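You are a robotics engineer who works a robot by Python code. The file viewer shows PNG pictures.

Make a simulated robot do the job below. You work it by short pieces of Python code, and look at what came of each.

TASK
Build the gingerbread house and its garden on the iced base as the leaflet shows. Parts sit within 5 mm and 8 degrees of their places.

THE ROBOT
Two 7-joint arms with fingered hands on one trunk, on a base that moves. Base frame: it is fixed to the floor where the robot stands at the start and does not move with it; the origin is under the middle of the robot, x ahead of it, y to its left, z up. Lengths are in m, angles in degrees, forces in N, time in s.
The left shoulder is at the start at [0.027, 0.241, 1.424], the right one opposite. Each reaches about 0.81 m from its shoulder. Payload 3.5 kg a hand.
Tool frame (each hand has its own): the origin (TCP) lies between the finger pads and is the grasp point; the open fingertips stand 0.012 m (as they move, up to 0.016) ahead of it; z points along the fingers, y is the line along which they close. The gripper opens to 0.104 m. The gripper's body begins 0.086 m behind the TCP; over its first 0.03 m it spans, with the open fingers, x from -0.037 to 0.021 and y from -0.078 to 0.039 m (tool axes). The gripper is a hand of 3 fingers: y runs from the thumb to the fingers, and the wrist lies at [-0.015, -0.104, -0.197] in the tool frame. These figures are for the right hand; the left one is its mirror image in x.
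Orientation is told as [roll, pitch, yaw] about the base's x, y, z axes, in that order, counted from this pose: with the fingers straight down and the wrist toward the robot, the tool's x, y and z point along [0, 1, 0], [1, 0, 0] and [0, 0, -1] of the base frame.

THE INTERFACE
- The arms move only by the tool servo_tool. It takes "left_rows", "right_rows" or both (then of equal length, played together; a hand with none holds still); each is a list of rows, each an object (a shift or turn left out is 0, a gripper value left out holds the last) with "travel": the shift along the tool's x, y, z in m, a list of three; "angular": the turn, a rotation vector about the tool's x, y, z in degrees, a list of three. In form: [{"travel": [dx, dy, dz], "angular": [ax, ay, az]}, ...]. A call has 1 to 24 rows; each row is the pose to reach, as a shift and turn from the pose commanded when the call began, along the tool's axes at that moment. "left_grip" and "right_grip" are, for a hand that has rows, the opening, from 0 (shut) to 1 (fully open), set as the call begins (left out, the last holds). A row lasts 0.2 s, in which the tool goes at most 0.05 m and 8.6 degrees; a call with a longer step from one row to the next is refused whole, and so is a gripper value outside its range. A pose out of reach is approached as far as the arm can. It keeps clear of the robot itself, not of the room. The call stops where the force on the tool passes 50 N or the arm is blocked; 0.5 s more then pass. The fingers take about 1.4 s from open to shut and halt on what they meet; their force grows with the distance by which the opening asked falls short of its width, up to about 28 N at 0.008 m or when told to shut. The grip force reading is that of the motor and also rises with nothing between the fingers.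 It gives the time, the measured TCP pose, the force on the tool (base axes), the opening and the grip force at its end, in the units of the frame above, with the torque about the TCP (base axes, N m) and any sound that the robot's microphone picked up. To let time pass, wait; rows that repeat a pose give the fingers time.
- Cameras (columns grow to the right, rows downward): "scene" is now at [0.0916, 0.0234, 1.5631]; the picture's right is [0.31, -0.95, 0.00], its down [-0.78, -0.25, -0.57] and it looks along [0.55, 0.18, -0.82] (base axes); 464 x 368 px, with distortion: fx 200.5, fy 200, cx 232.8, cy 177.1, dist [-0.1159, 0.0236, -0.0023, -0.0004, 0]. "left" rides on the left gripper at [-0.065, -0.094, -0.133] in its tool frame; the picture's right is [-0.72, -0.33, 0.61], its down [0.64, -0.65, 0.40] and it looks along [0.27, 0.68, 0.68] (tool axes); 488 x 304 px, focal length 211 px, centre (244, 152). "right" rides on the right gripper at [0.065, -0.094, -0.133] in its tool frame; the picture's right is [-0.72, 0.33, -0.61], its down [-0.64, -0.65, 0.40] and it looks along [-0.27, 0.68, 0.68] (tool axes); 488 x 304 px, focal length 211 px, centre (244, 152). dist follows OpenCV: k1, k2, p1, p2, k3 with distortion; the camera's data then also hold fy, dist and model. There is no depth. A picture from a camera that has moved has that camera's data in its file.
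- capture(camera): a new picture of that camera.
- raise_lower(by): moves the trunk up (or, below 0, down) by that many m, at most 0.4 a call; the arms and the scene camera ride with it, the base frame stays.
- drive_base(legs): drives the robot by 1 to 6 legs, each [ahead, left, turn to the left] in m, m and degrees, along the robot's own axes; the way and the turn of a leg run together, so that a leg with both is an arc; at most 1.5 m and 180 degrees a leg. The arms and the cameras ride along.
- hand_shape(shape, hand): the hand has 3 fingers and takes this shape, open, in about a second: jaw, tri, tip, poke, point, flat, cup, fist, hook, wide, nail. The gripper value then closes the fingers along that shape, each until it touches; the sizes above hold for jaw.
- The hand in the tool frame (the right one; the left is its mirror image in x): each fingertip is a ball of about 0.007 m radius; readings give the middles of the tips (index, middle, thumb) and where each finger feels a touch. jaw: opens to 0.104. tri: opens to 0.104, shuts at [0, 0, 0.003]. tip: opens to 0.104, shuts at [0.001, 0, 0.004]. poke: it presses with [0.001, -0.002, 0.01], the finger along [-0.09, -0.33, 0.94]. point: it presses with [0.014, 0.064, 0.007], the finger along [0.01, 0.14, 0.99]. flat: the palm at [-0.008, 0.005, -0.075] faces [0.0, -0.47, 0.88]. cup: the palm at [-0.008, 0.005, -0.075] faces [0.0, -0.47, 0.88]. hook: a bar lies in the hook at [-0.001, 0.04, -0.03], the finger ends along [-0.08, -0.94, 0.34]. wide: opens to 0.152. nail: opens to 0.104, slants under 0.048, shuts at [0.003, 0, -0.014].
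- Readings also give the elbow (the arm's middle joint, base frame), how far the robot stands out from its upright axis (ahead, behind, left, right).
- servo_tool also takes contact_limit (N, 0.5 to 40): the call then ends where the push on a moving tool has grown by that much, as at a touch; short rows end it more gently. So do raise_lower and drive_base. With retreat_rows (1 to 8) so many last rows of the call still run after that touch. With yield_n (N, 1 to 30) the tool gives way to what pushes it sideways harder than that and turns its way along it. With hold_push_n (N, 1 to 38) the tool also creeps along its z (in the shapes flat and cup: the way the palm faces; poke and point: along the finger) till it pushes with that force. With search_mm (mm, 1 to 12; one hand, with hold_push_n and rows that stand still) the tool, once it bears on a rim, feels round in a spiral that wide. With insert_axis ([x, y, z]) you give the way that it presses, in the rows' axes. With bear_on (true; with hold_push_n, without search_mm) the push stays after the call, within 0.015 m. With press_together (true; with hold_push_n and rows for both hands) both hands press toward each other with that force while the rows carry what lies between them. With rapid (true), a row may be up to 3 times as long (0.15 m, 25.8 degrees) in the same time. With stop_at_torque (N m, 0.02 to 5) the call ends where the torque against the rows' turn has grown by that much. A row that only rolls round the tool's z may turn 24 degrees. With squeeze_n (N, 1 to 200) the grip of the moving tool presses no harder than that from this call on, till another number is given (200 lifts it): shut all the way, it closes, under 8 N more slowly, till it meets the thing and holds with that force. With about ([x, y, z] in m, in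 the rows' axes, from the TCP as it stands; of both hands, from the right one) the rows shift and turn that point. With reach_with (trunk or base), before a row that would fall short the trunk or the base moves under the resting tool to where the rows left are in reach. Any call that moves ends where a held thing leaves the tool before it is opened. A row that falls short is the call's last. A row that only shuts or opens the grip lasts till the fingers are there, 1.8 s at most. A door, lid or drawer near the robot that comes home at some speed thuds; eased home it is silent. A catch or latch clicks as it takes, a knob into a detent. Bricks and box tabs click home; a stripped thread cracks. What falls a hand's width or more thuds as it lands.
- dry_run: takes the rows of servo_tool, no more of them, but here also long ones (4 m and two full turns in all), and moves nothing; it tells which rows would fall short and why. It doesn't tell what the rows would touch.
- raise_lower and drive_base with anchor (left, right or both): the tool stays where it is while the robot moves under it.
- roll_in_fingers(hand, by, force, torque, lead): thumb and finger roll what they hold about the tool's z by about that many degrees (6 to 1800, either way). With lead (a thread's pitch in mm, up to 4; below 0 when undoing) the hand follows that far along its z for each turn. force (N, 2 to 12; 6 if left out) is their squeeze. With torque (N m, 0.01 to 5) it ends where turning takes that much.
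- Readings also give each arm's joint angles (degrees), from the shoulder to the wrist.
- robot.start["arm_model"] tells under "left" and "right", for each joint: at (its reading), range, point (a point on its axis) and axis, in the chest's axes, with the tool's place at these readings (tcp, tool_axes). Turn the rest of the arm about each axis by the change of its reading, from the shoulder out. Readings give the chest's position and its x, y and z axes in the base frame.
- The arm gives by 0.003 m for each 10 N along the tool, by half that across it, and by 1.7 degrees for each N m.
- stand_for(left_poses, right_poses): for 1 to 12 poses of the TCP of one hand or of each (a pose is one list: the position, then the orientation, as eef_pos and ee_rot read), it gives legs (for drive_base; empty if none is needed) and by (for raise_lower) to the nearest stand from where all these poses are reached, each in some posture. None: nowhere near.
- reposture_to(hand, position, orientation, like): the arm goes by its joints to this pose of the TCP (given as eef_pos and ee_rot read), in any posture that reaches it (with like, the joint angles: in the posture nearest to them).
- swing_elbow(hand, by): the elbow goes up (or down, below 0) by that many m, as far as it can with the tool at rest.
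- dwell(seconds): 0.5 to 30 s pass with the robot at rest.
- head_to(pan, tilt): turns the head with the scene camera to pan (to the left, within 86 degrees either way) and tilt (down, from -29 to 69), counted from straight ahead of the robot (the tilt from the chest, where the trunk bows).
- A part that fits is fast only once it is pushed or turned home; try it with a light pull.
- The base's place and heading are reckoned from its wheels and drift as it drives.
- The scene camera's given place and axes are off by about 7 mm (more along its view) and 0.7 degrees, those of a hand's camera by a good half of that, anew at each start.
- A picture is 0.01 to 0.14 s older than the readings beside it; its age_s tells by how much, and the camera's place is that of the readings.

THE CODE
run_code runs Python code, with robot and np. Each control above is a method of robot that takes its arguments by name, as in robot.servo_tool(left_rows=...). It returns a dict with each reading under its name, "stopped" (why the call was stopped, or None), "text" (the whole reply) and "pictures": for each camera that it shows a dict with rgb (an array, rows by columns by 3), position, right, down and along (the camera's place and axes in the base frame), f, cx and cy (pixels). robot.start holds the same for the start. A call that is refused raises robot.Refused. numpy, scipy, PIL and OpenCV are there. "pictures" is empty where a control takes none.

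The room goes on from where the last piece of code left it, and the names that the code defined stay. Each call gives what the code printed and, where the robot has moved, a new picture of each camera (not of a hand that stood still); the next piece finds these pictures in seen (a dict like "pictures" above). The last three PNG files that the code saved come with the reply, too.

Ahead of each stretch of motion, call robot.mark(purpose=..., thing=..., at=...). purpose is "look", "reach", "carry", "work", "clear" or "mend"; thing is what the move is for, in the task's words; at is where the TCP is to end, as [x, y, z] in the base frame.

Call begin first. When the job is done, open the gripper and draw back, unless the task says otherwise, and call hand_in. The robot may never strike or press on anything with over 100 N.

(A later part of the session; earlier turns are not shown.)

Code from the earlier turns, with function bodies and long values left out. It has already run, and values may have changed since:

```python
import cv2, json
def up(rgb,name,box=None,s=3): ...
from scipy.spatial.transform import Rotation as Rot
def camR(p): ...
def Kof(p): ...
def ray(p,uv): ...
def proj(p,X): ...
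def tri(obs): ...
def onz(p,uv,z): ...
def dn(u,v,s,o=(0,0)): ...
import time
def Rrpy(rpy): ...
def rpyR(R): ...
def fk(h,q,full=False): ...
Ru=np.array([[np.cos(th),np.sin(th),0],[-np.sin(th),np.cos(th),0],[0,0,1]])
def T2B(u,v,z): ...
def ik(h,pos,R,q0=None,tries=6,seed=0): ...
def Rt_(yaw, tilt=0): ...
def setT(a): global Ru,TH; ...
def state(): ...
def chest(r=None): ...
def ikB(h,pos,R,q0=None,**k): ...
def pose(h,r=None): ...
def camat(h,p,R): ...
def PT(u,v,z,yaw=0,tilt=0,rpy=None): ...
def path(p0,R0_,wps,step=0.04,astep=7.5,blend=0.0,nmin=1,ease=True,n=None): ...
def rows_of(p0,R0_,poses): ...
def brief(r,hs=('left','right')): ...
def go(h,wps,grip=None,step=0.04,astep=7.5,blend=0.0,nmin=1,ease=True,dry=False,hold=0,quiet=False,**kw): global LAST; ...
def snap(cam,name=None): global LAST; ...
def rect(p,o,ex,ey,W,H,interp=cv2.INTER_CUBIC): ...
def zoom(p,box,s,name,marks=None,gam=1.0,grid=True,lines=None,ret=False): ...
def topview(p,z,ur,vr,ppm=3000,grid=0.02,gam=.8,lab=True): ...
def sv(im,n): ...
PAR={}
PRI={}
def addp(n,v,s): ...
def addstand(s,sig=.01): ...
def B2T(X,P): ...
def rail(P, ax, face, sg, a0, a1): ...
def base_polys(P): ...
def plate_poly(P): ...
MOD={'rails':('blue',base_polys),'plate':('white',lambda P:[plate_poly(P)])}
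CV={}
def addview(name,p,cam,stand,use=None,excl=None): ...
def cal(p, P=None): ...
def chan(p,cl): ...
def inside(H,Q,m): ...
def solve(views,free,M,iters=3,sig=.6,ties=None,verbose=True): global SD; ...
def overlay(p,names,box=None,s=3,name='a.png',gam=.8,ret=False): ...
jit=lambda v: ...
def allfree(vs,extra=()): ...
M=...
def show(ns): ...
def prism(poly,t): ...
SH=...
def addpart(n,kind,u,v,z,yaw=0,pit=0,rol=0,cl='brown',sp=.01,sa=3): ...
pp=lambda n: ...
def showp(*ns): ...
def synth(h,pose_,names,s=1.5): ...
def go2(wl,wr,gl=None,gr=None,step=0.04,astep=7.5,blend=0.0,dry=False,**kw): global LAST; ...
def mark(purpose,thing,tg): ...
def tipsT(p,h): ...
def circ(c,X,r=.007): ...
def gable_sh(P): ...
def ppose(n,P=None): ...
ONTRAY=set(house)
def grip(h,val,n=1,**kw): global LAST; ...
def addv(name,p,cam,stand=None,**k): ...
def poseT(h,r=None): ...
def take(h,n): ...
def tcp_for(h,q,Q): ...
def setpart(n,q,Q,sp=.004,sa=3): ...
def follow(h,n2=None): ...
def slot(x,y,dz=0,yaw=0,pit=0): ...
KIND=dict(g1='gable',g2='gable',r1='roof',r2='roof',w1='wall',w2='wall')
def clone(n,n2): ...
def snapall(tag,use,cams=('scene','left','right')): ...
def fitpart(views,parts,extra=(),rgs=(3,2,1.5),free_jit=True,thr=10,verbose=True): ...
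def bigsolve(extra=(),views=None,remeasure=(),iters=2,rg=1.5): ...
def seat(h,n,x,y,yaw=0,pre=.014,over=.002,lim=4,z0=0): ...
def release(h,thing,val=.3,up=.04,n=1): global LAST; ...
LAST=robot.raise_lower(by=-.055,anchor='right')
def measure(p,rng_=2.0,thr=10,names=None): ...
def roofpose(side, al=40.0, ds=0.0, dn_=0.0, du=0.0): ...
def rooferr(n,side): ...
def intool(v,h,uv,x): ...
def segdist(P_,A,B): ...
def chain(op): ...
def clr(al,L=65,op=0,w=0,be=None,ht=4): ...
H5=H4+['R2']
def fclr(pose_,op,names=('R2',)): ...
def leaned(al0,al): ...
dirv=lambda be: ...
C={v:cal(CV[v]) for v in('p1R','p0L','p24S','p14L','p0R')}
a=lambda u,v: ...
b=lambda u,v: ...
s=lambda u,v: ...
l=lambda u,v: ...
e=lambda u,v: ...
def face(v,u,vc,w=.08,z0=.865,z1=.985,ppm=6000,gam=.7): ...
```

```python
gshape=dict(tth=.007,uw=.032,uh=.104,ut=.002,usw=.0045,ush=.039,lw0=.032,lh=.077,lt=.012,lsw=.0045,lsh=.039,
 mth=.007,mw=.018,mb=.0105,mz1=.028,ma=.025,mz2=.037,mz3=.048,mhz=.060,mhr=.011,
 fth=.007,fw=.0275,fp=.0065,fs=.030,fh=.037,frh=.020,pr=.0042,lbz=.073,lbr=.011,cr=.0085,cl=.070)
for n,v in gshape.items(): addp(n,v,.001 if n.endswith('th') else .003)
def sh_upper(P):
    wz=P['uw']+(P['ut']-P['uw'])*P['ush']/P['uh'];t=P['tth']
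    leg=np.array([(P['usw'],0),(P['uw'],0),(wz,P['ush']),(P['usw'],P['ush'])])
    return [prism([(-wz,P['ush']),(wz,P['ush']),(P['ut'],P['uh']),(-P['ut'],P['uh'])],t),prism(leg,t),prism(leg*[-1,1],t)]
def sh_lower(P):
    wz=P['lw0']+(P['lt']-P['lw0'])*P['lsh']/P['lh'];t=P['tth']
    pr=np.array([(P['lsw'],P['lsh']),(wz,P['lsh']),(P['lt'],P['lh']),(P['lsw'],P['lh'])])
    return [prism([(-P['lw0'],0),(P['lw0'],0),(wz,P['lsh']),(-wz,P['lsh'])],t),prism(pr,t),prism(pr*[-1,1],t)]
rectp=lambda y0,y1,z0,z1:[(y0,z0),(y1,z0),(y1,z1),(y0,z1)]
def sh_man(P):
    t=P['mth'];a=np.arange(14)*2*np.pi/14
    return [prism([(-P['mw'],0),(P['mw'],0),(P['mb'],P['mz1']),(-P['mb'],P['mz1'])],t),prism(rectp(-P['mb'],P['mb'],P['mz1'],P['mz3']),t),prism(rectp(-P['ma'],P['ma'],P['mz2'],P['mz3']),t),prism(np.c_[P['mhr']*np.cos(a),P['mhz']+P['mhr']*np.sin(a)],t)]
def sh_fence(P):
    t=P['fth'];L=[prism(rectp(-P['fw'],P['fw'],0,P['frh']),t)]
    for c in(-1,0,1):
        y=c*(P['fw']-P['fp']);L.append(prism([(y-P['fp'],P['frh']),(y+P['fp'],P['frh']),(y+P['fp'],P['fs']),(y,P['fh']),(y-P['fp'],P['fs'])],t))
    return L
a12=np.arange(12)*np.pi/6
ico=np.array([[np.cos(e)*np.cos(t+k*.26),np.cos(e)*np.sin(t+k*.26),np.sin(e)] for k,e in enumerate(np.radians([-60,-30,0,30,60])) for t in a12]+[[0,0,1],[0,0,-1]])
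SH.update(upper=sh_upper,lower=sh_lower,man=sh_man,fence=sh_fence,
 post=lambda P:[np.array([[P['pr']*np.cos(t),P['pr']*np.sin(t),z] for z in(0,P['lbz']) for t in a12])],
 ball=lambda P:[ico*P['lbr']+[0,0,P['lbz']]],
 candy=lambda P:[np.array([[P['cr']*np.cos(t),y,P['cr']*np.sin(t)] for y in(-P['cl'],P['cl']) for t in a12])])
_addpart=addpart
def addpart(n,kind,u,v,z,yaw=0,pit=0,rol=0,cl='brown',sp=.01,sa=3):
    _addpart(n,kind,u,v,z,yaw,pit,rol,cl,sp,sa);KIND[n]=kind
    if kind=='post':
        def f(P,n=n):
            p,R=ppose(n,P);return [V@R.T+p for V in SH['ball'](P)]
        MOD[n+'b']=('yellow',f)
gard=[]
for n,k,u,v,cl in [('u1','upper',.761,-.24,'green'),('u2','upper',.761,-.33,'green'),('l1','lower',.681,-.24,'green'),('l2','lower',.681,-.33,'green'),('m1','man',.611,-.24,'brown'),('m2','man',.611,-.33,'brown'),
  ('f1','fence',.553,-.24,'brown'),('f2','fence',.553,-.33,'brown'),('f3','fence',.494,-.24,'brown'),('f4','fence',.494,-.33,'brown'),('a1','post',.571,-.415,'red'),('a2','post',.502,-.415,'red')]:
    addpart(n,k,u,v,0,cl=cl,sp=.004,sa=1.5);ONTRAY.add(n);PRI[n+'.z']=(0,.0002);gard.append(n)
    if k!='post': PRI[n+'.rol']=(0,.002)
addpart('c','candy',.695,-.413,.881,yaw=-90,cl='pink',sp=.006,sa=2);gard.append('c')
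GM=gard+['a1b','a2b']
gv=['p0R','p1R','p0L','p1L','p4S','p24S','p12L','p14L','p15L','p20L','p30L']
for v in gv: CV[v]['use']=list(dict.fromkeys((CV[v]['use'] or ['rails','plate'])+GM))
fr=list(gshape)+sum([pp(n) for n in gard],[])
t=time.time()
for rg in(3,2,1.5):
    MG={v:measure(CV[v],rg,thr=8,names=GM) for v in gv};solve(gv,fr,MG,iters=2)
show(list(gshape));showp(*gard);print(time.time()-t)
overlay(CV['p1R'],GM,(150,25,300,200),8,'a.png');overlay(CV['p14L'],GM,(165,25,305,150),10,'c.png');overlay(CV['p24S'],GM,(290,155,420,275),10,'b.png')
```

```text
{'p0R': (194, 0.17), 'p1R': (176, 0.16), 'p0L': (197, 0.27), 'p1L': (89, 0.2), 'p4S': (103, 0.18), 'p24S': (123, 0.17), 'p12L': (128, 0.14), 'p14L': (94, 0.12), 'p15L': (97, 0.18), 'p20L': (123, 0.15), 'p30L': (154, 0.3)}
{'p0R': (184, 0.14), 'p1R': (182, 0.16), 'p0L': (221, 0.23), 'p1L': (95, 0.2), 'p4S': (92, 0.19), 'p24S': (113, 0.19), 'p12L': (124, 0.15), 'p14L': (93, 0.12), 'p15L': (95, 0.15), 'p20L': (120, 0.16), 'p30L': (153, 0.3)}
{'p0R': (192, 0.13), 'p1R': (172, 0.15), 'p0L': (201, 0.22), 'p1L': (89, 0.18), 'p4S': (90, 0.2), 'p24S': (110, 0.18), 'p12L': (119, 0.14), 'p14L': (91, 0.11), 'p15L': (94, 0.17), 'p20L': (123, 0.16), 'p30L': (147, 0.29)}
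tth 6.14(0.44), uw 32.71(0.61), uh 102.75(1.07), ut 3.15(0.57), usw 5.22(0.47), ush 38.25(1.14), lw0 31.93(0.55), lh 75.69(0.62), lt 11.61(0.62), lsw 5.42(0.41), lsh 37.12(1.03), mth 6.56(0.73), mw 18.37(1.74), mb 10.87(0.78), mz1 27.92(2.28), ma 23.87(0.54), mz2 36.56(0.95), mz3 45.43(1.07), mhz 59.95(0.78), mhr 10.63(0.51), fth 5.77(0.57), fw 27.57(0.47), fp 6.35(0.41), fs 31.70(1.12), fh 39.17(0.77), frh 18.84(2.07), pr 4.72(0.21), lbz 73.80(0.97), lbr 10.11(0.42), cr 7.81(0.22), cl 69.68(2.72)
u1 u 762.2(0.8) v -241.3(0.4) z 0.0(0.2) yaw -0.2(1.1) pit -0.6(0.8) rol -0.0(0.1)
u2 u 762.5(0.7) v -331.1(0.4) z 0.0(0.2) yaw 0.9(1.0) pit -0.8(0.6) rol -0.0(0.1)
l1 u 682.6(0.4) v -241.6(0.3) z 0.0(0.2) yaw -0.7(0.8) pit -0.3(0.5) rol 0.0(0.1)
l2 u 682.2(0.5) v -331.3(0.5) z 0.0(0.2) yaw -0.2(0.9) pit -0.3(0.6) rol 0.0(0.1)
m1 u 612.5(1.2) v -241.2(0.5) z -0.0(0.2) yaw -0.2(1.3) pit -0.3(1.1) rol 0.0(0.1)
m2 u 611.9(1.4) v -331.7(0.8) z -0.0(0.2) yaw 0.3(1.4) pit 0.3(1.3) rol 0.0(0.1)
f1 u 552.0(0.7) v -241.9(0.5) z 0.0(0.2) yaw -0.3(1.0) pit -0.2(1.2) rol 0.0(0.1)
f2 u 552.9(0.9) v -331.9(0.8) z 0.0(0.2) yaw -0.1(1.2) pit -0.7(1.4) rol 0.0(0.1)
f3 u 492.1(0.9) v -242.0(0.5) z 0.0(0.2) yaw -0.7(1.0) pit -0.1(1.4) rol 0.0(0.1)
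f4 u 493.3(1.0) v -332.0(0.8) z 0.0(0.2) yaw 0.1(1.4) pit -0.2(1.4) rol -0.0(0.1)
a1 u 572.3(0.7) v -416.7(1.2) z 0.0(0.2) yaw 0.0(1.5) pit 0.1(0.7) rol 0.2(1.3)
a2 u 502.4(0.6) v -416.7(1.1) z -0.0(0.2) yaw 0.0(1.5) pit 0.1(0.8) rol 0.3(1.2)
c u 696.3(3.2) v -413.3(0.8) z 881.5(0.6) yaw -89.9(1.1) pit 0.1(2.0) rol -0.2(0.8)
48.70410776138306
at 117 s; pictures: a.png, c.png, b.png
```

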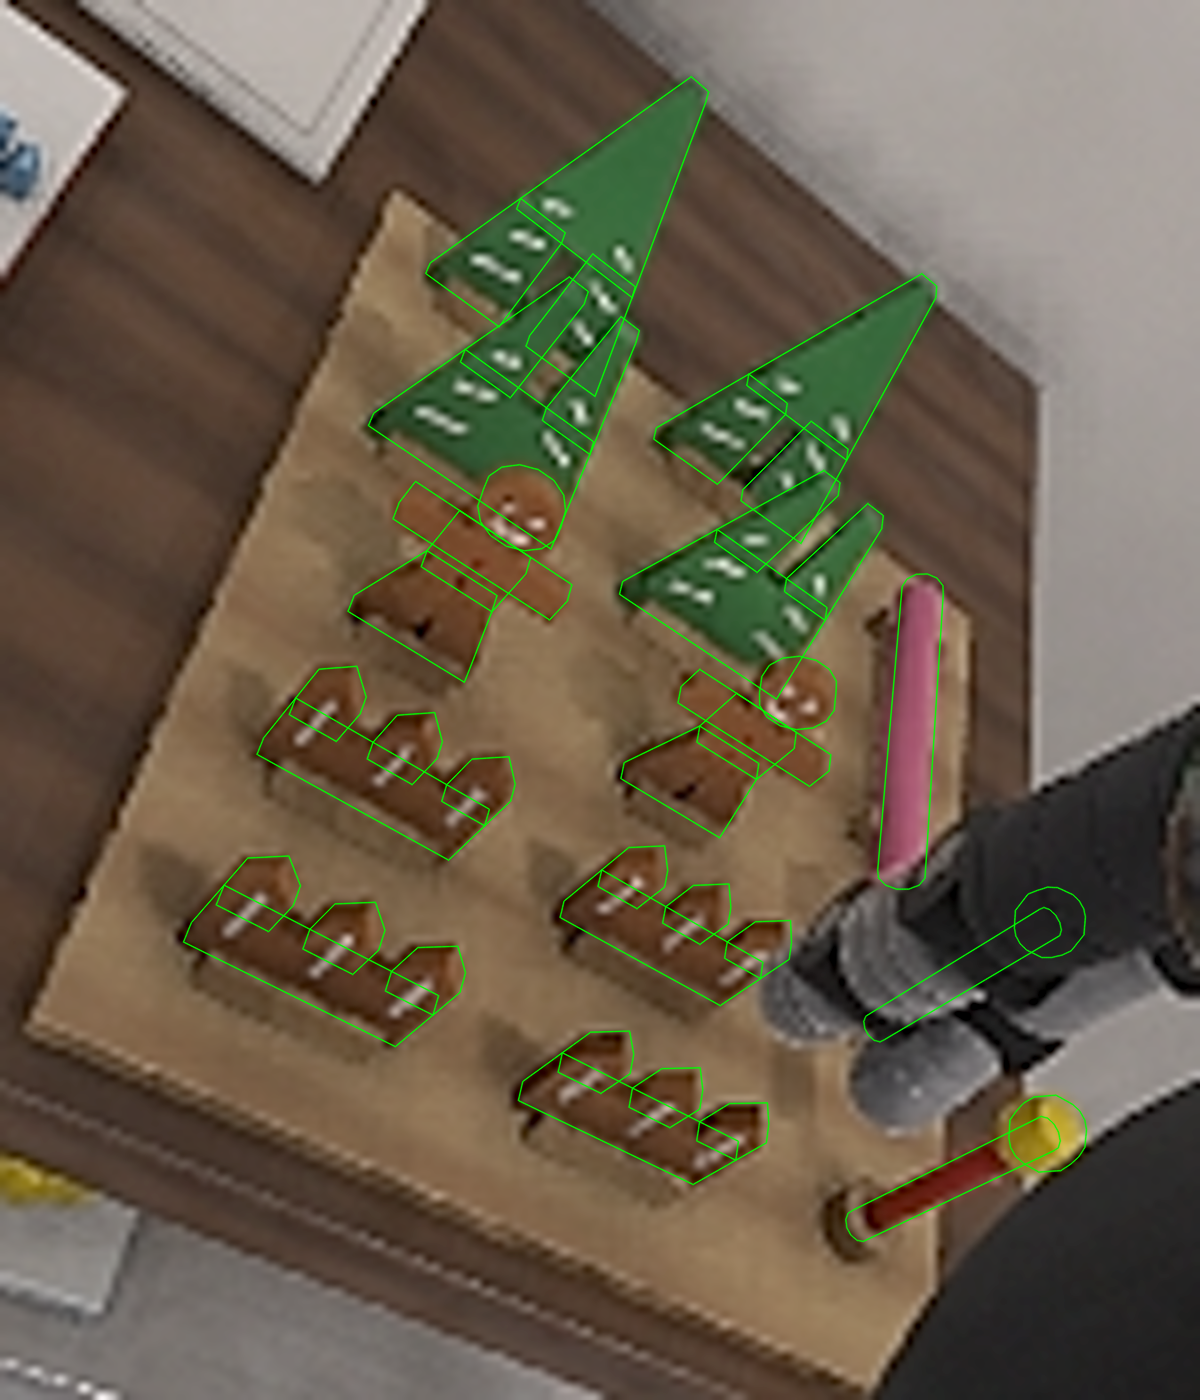

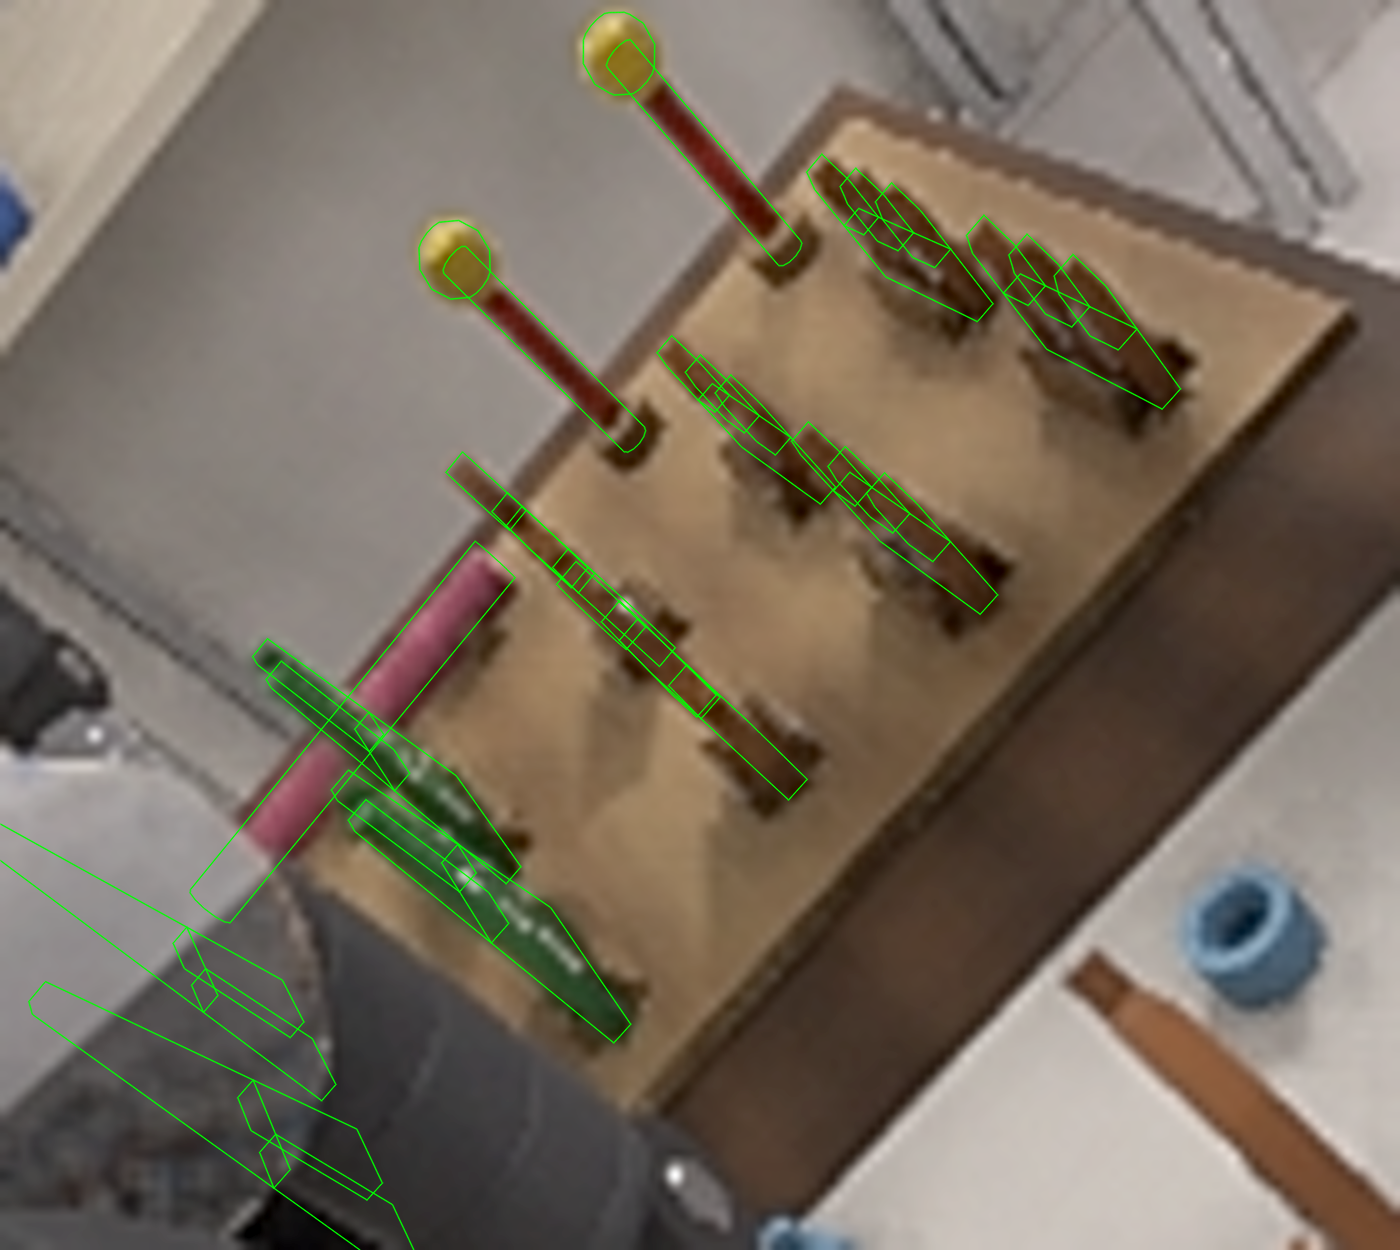

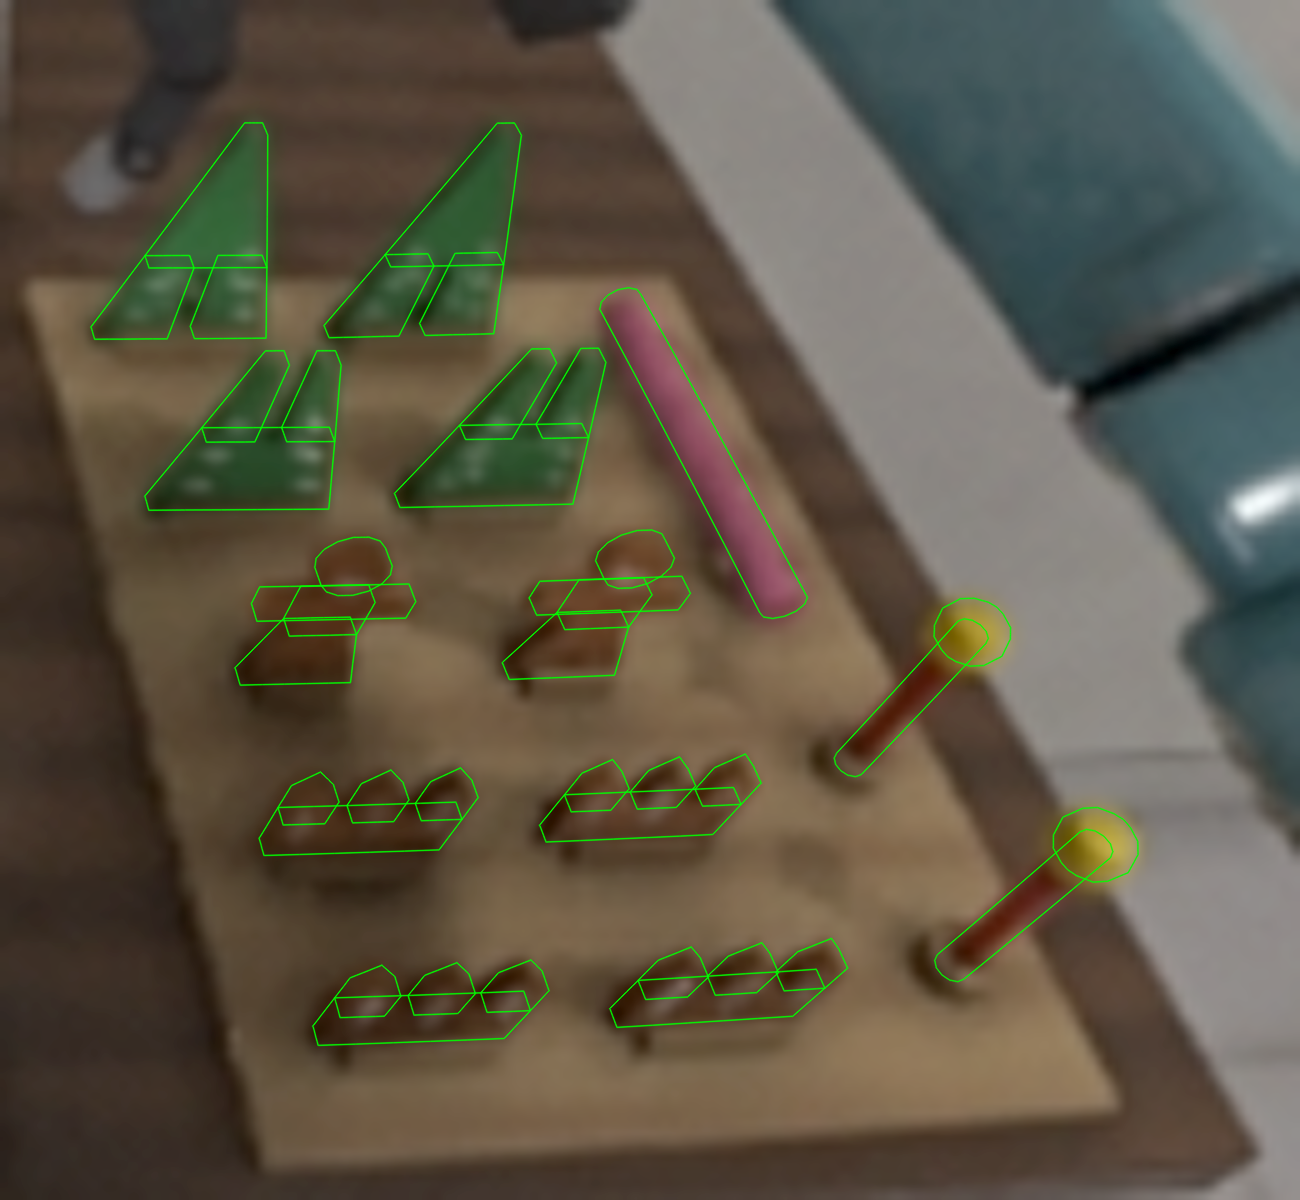

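```python
def PL(u,v,z,yaw=0,tilt=0,lean=0):
    # lean: about the closing axis (tool y); tilt: about tool x
    return Ru.T@np.array([u,v,z],float),Ru.T@Rrpy([0,0,yaw])@Rot.from_euler('y',lean,degrees=True).as_matrix()@Rot.from_euler('x',tilt,degrees=True).as_matrix()
def chk(h,a,q0=None):
    t_=PL(*a);e,q=ikB(h,*t_,q0=q0,tries=5);w=Ru@(t_[0]+t_[1]@[-.015 if h=='right' else .015,-.104,-.197]);print(h,a,'err %.4f'%e,np.round(q).astype(int),'wrist',w.round(3))
for a in[(.696,-.413,.886,-90,0,0),(.696,-.413,.886,-90,0,8),(.696,-.413,.886,-90,0,-8),(.696,-.413,.886,90,0,0),(.696,-.413,.886,90,0,-10),(.696,-.413,.886,90,10,-10),(.656,.057,1.012,90,0,0),(.656,.057,1.012,90,0,-8),(.656,.057,1.012,-90,-25,8),(.656,.057,1.012,-90,0,8),
 (.682,.183,.905,0,0,0),(.682,.183,.905,0,0,15),(.682,.183,.905,0,0,-15),(.682,.183,.965,90,0,0),(.682,.183,.965,90,0,-20),(.682,.183,1.05,90,0,-20),(.682,-.068,.965,90,0,0),(.762,-.331,.96,0,0,0),(.762,-.241,.96,0,0,-20),(.576,.183,.95,0,0,0),(.576,.183,.95,30,0,0),(.489,.185,.90,0,0,0),(.489,.185,.90,0,0,15),(.489,-.07,.90,0,0,0),(.489,-.07,.97,0,0,0),(.492,-.242,.90,0,0,0),(.492,-.242,.98,0,0,0),(.502,-.417,.95,0,0,0),(.546,.113,.92,0,0,0)]: chk('right',a,[40,10,-20,90,20,-80,0])
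print(LAST['stands out'],LAST['robot x, y, heading'],Ru@np.array(LAST['chest position']))
for n,uv in dict(thenar1=(400,240),thenar2=(500,205),thenar3=(590,130),palm=(680,180),palm2=(770,330)).items(): print(n,intool('p7R','left',dn(*uv,12,(205,20)),0))
```

```text
right (0.696, -0.413, 0.886, -90, 0, 0) err 0.0001 [ 49   8   6  53 -35 -90  78] wrist [ 0.681 -0.309  1.083]
right (0.696, -0.413, 0.886, -90, 0, 8) err 0.0000 [ 42   7  10  64 -35 -86  78] wrist [ 0.654 -0.309  1.079]
right (0.696, -0.413, 0.886, -90, 0, -8) err 0.0001 [ 59  10   2  34 -34 -90  79] wrist [ 0.709 -0.309  1.083]
right (0.696, -0.413, 0.886, 90, 0, 0) err 0.0460 [  70   31  -23   10   66  -90 -120] wrist [ 0.711 -0.517  1.083]
right (0.696, -0.413, 0.886, 90, 0, -10) err 0.0280 [  61   38  -32   28   84  -86 -118] wrist [ 0.677 -0.517  1.083]
right (0.696, -0.413, 0.886, 90, 10, -10) err 0.0070 [  66   28   -2   18   43  -86 -121] wrist [ 0.674 -0.481  1.097]
right (0.656, 0.057, 1.012, 90, 0, 0) err 0.0002 [ 62  -2 -34  63  59 -90 -50] wrist [ 0.671 -0.047  1.209]
right (0.656, 0.057, 1.012, 90, 0, -8) err 0.0001 [ 58   1 -36  74  55 -87 -49] wrist [ 0.643 -0.047  1.209]
right (0.656, 0.057, 1.012, -90, -25, 8) err 0.0639 [  92  -22 -111   46   70 -114  154] wrist [0.622 0.235 1.143]
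right (0.656, 0.057, 1.012, -90, 0, 8) err 0.0073 [  86  -22  -90   37   57 -112  148] wrist [0.614 0.161 1.205]
right (0.682, 0.183, 0.905, 0, 0, 0) err 0.0086 [ 72 -22 -90  39  33 -63  75] wrist [0.578 0.168 1.102]
right (0.682, 0.183, 0.905, 0, 0, 15) err 0.0000 [ 48 -22 -42  51  -4 -62  56] wrist [0.578 0.118 1.091]
right (0.682, 0.183, 0.905, 0, 0, -15) err 0.0580 [ 74 -22 -97  38  35 -73  74] wrist [0.578 0.219 1.099]
right (0.682, 0.183, 0.965, 90, 0, 0) err 0.0160 [ 83 -22 -90  14 116 -57 -65] wrist [0.697 0.079 1.162]
right (0.682, 0.183, 0.965, 90, 0, -20) err 0.0000 [ 61 -15 -46  50  45 -62 -53] wrist [0.629 0.079 1.155]
right (0.682, 0.183, 1.05, 90, 0, -20) err 0.0002 [ 68 -16 -43  57  45 -72 -48] wrist [0.629 0.079 1.24 ]
right (0.682, -0.068, 0.965, 90, 0, 0) err 0.0000 [ 59  10 -29  59  65 -91 -65] wrist [ 0.697 -0.172  1.162]
right (0.762, -0.331, 0.96, 0, 0, 0) err 0.0001 [ 47  22  -6  69  24 -74  -2] wrist [ 0.658 -0.346  1.157]
right (0.762, -0.241, 0.96, 0, 0, -20) err 0.0000 [ 48  13 -23  75  -1 -80  10] wrist [ 0.658 -0.188  1.15 ]
right (0.576, 0.183, 0.95, 0, 0, 0) err 0.0000 [ 44 -22 -58  75  -9 -95  60] wrist [0.472 0.168 1.147]
right (0.576, 0.183, 0.95, 30, 0, 0) err 0.0000 [ 36 -20 -46  83  -3 -83  22] wrist [0.493 0.118 1.147]
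right (0.489, 0.185, 0.9, 0, 0, 0) err 0.0000 [ 24 -22 -62  85 -26 -95  59] wrist [0.385 0.17  1.097]
right (0.489, 0.185, 0.9, 0, 0, 15) err 0.0000 [  9 -21 -51  96 -29 -79  52] wrist [0.385 0.12  1.086]
right (0.489, -0.07, 0.9, 0, 0, 0) err 0.0001 [  2   8 -34 130 -16 -93  31] wrist [ 0.385 -0.085  1.097]
right (0.489, -0.07, 0.97, 0, 0, 0) err 0.0002 [  13    6  -36  138  -13 -110   30] wrist [ 0.385 -0.085  1.167]
right (0.492, -0.242, 0.9, 0, 0, 0) err 0.0003 [ -9  25  -2 135  14 -81  19] wrist [ 0.388 -0.257  1.097]
right (0.492, -0.242, 0.98, 0, 0, 0) err 0.0043 [ 42  76 -58 143  33 -73  71] wrist [ 0.388 -0.257  1.177]
right (0.502, -0.417, 0.95, 0, 0, 0) err 0.0001 [-10  36  30 121  46 -81  -2] wrist [ 0.398 -0.432  1.147]
right (0.546, 0.113, 0.92, 0, 0, 0) err 0.0000 [ 22 -18 -47  95 -26 -93  43] wrist [0.442 0.098 1.117]
[0.616, 0.24, 0.332, 0.443] [0.1189, 0.0625, 16.4] [0.156  0.0276 1.271 ]
thenar1 [  0.     -15.5663 -51.4687]
thenar2 [  0.      -9.5872 -60.5084]
thenar3 [  0.      -6.9641 -71.7754]
palm [  0.       3.1758 -73.3282]
palm2 [  0.      20.7005 -66.9748]
at 117 s; pictures: none, as the robot has not moved
```

```python
H6=H5+['R1']
for n,k,x,y,cl in[('tL','upper',PAR['xt'],PAR['yt'],'green'),('tR','upper',PAR['xt'],-PAR['yt'],'green')]:
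    addpart(n,k,0,0,0,cl=cl);setpart(n,*slot(x,y,0,90))
al=H6+['tL','tR']+GM
ims=[synth('left',PL(.68,.36,.97,-65),al),synth('left',PL(.66,.35,.98,-65,-15),al),synth('right',PL(.711,-.413,.93,-90),al),synth('right',PL(.70,-.41,1.0,-60),al)]
sv(np.vstack([np.hstack(ims[:2]),np.hstack(ims[2:])]),'a.png')
chk('left',(.66,.35,.98,-65,-15,0));chk('left',(.68,.36,.97,-65,0,0));chk('right',(.711,-.413,.886,-90,0,0),[40,10,-20,90,20,-80,0])
```

```text
left (0.66, 0.35, 0.98, -65, -15, 0) err 0.0001 [ 47  50 -32  71 104 -71 -67] wrist [0.61  0.494 1.143]
left (0.68, 0.36, 0.97, -65, 0, 0) err 0.0000 [ 58  45 -41  64  90 -77 -61] wrist [0.65  0.461 1.167]
right (0.711, -0.413, 0.886, -90, 0, 0) err 0.0003 [ 54   9   6  44 -35 -87  80] wrist [ 0.696 -0.309  1.083]
at 117 s; pictures: a.png
```

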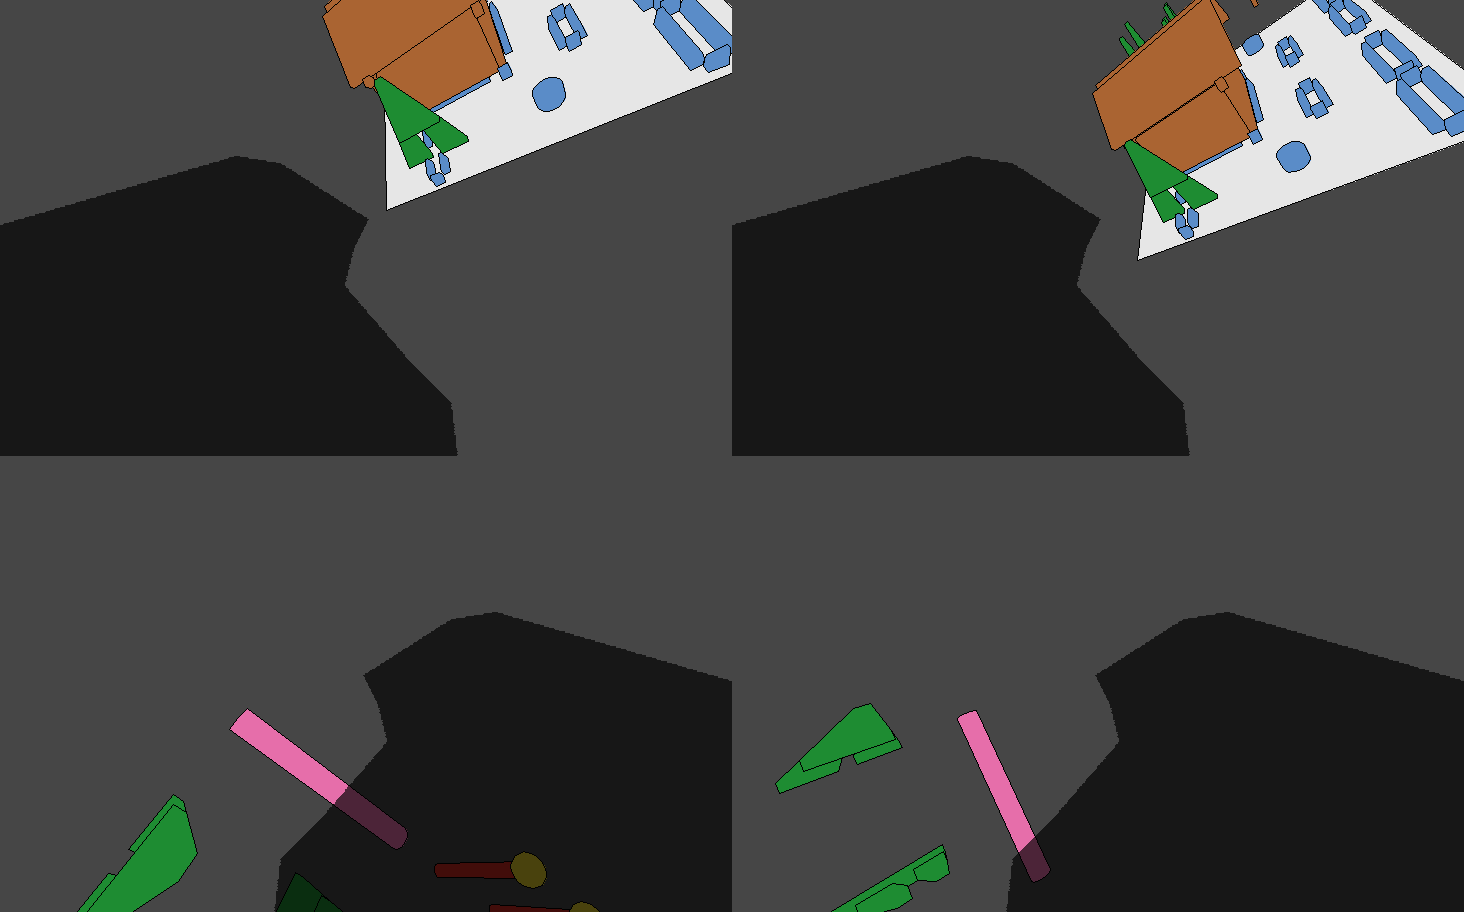

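```python
pl,Rl=pose('left')
wl=[(pl+[0,0,.03],Rl),PL(.655,.2,1.05,-78,0),PL(.65,.355,1.0,-72,-22)]
wr=[PL(.70,-.22,1.035,25),PL(.705,-.41,1.01,-60)]
go2(wl,wr,dry=True)
mark('reach','ridge candy',PL(.711,-.413,.886,-90))
go2(wl,wr,gr=.3,blend=.5,step=.035,astep=8)
v35=snapall('p35',H6+GM)
overlay(CV['p35R'],GM,(0,60,300,304),5,'a.png');overlay(CV['p35L'],H6,(200,0,488,230),5,'b.png')
```

```text
18 every row is in reach
left fingertips at the last pose, as now bent (base frame): [[0.524, 0.508, 1.002], [0.538, 0.518, 1.002], [0.513, 0.535, 0.991]]
right fingertips at the last pose, as now bent (base frame): [[0.813, -0.204, 1.006], [0.802, -0.217, 1.006], [0.776, -0.177, 1.007]]
t 120.5 stopped: None
  left T [0.6477 0.355  1.0001] rpy [  0.1 -21.9 -72. ] F [ 0.2 -0.1  0.5] M [ 0.01  0.03 -0.02] w 0.0171 g 0.1 q [ 45  47 -23  67 108 -81 -75]
  right T [ 0.7039 -0.41    1.0105] rpy [ -0.2  -0.2 -59.9] F [-0.5 -0.3  0.4] M [-0.05  0.07  0.05] w 0.03 g 0.0 q [  53   38  -30   80   14 -100   68]
   > left joints allow a turn about the tool's z of: [60.0, -240.0]
   > right joints allow a turn about the tool's z of: [60.0, -120.0]
at 121 s; pictures: scene, right, left, a.png, b.png
```

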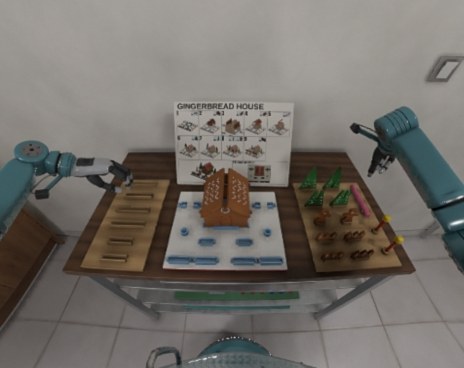

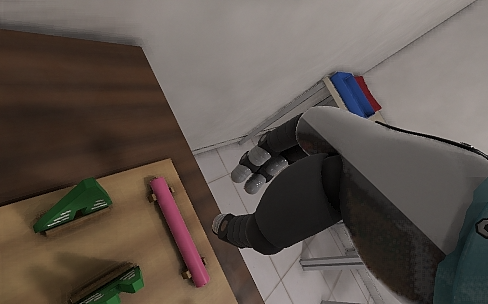

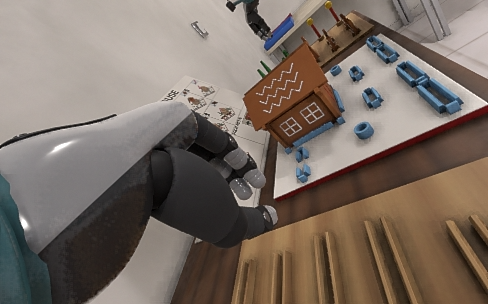

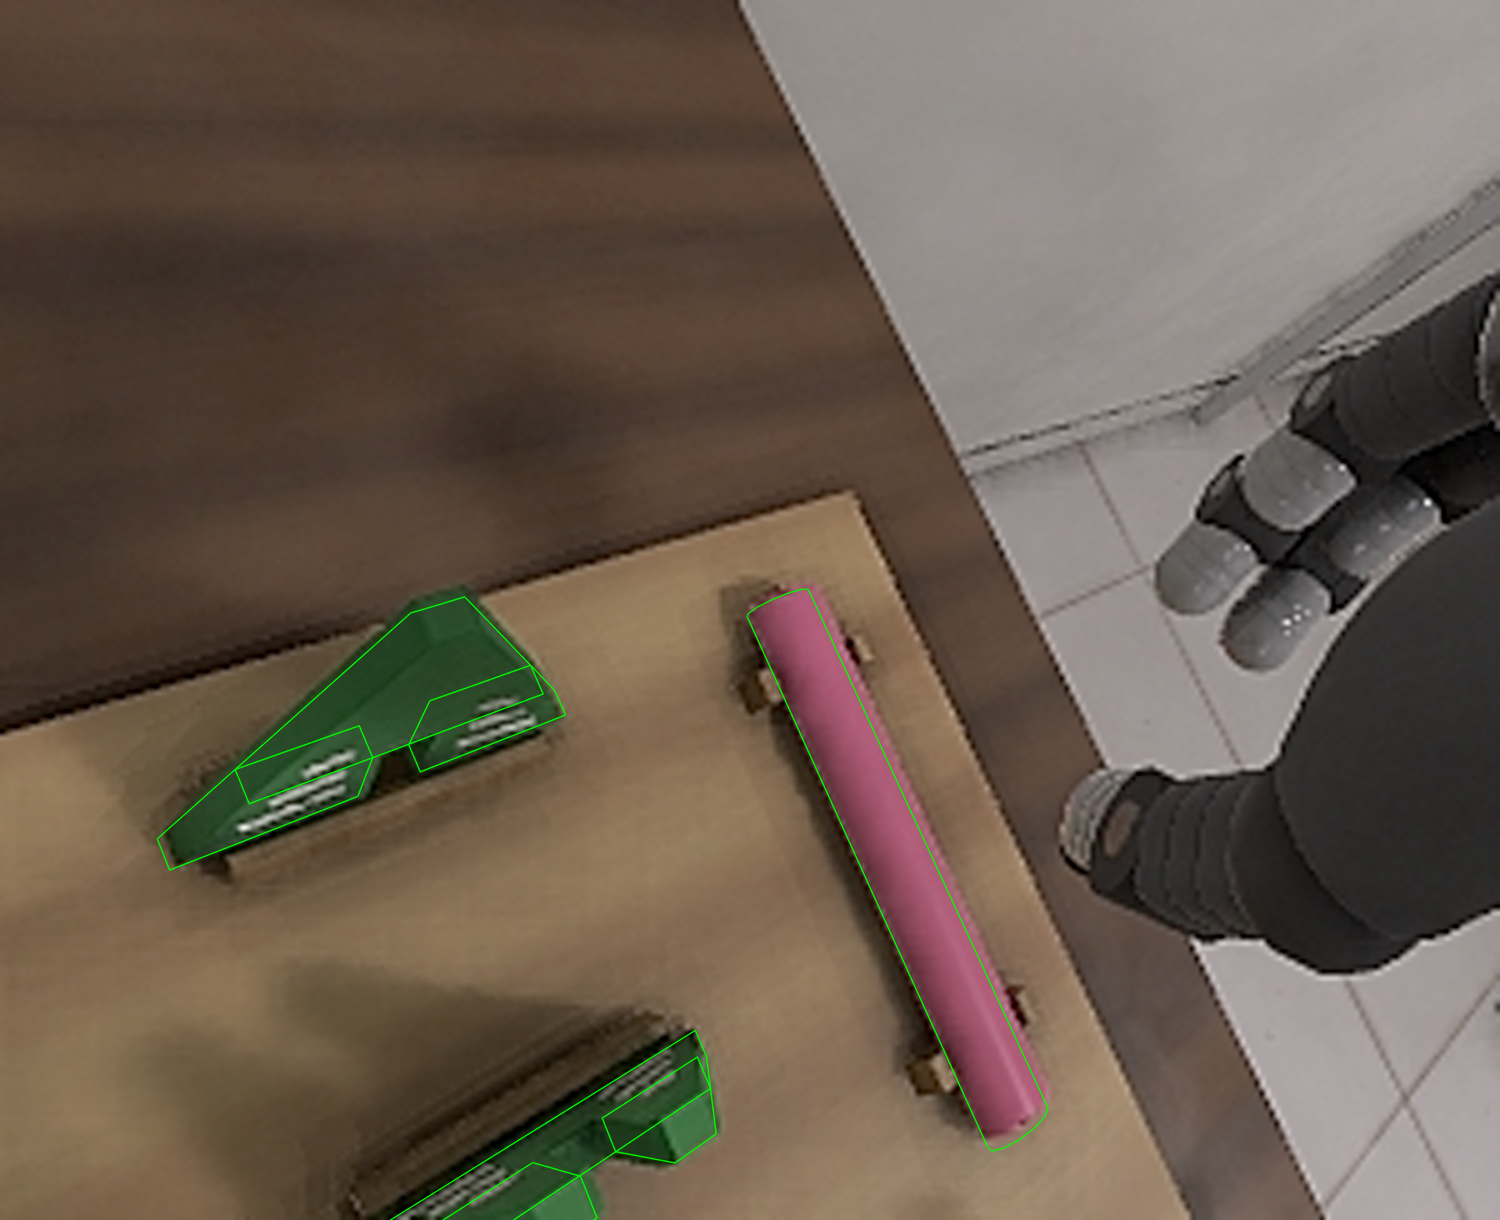

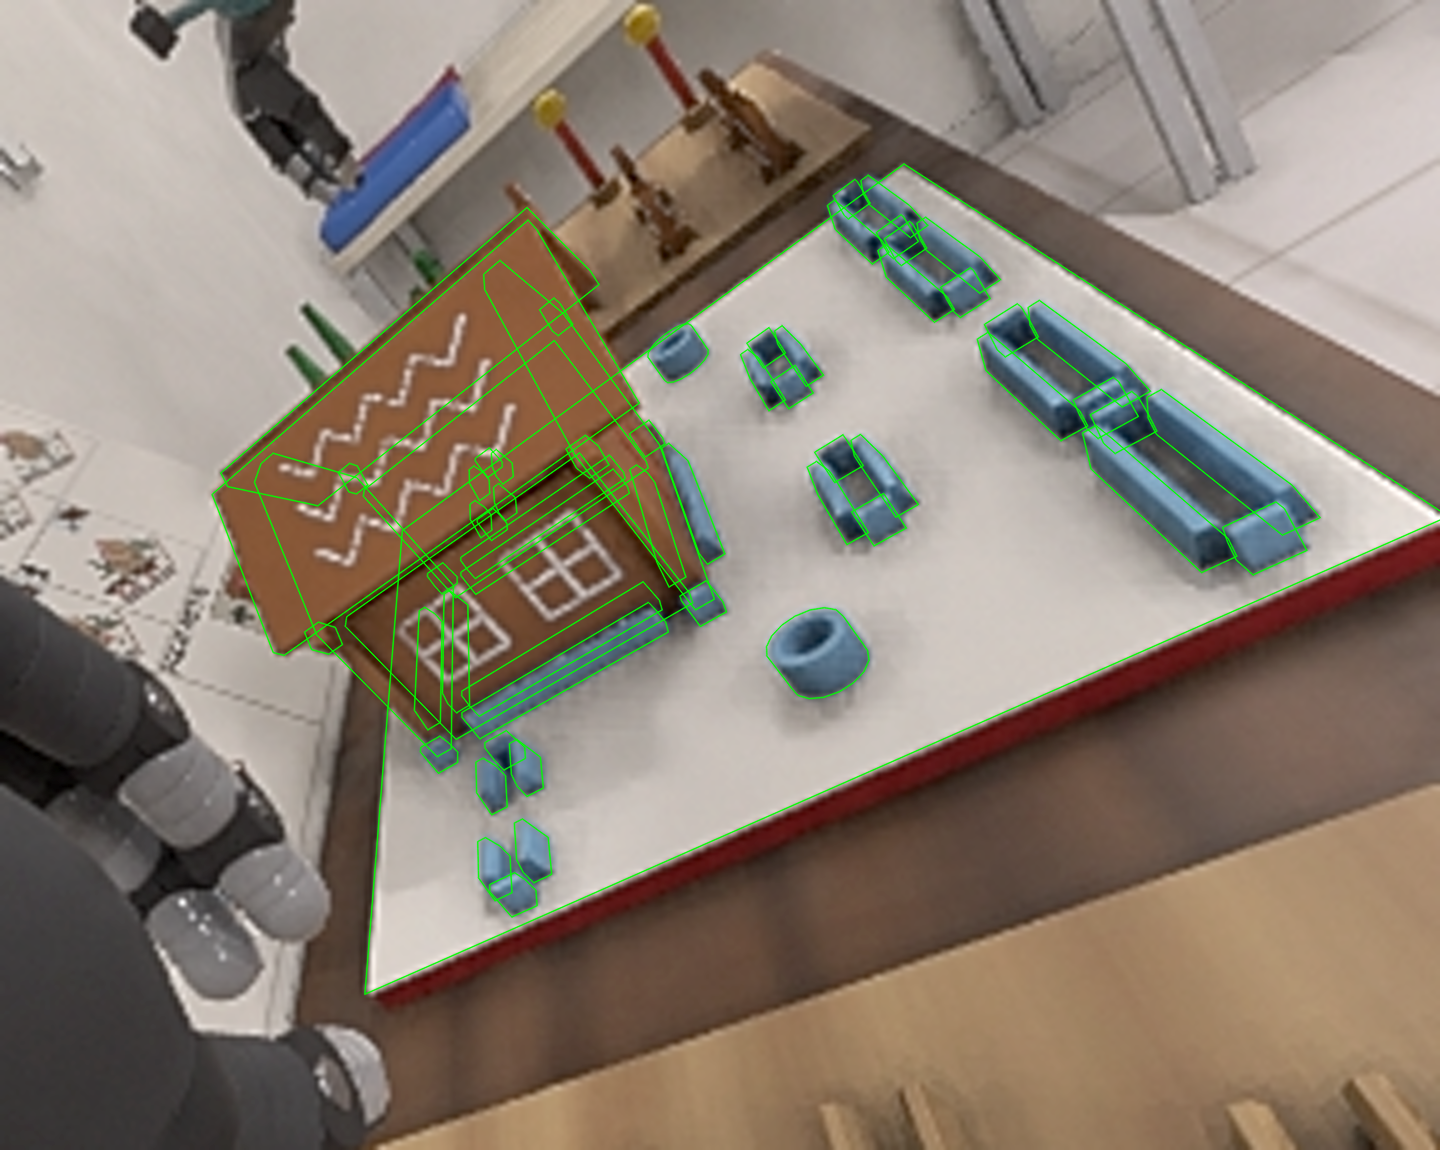

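```python
gv2=gv+['p35R','p35S']
for rg in(2.5,1.5):
    MG={v:measure(CV[v],rg,thr=8,names=['c','u2','l2']) for v in gv2};solve(gv2,pp('c')+pp('u2')+pp('l2')+['cr','cl'],MG,iters=2,verbose=False)
showp('c','u2','l2');show(['cr','cl'])
g=PL(.7115,PAR['c.v'],PAR['c.z']+.005,-90)
go('right',[PL(.7115,PAR['c.v']-.003,.975,-88),(g[0]+[0,0,.04],g[1])],step=.02,blend=.4)
v36=snapall('p36',H6+GM,cams=('scene','right'));
for v in v36: M[v]=measure(CV[v],2,thr=8,names=['c','u2','l2'])
overlay(CV['p36R'],GM,(0,60,330,304),5,'a.png')
```

```text
c u 697.6(0.4) v -415.2(0.2) z 880.0(0.4) yaw -90.2(0.4) pit 0.8(1.9) rol -0.4(0.6)
u2 u 761.6(0.2) v -331.1(0.3) z 0.0(0.2) yaw -0.6(0.5) pit 0.5(0.2) rol 0.0(0.1)
l2 u 682.9(0.3) v -331.3(0.3) z 0.0(0.2) yaw -0.5(0.7) pit -1.2(0.4) rol 0.0(0.1)
cr 8.53(0.11), cl 69.39(0.44)
t 122.6 stopped: None
  right T [ 0.7131 -0.4138  0.9242] rpy [  0.    0.5 -90.2] F [-0.4 -0.4  0.5] M [-0.01  0.01  0.  ] w 0.03 g 0.1 q [ 58  24 -30  50   1 -97  91]
   > right joints allow a turn about the tool's z of: [10.0, -140.0]
at 123 s; pictures: scene, right, a.png
```

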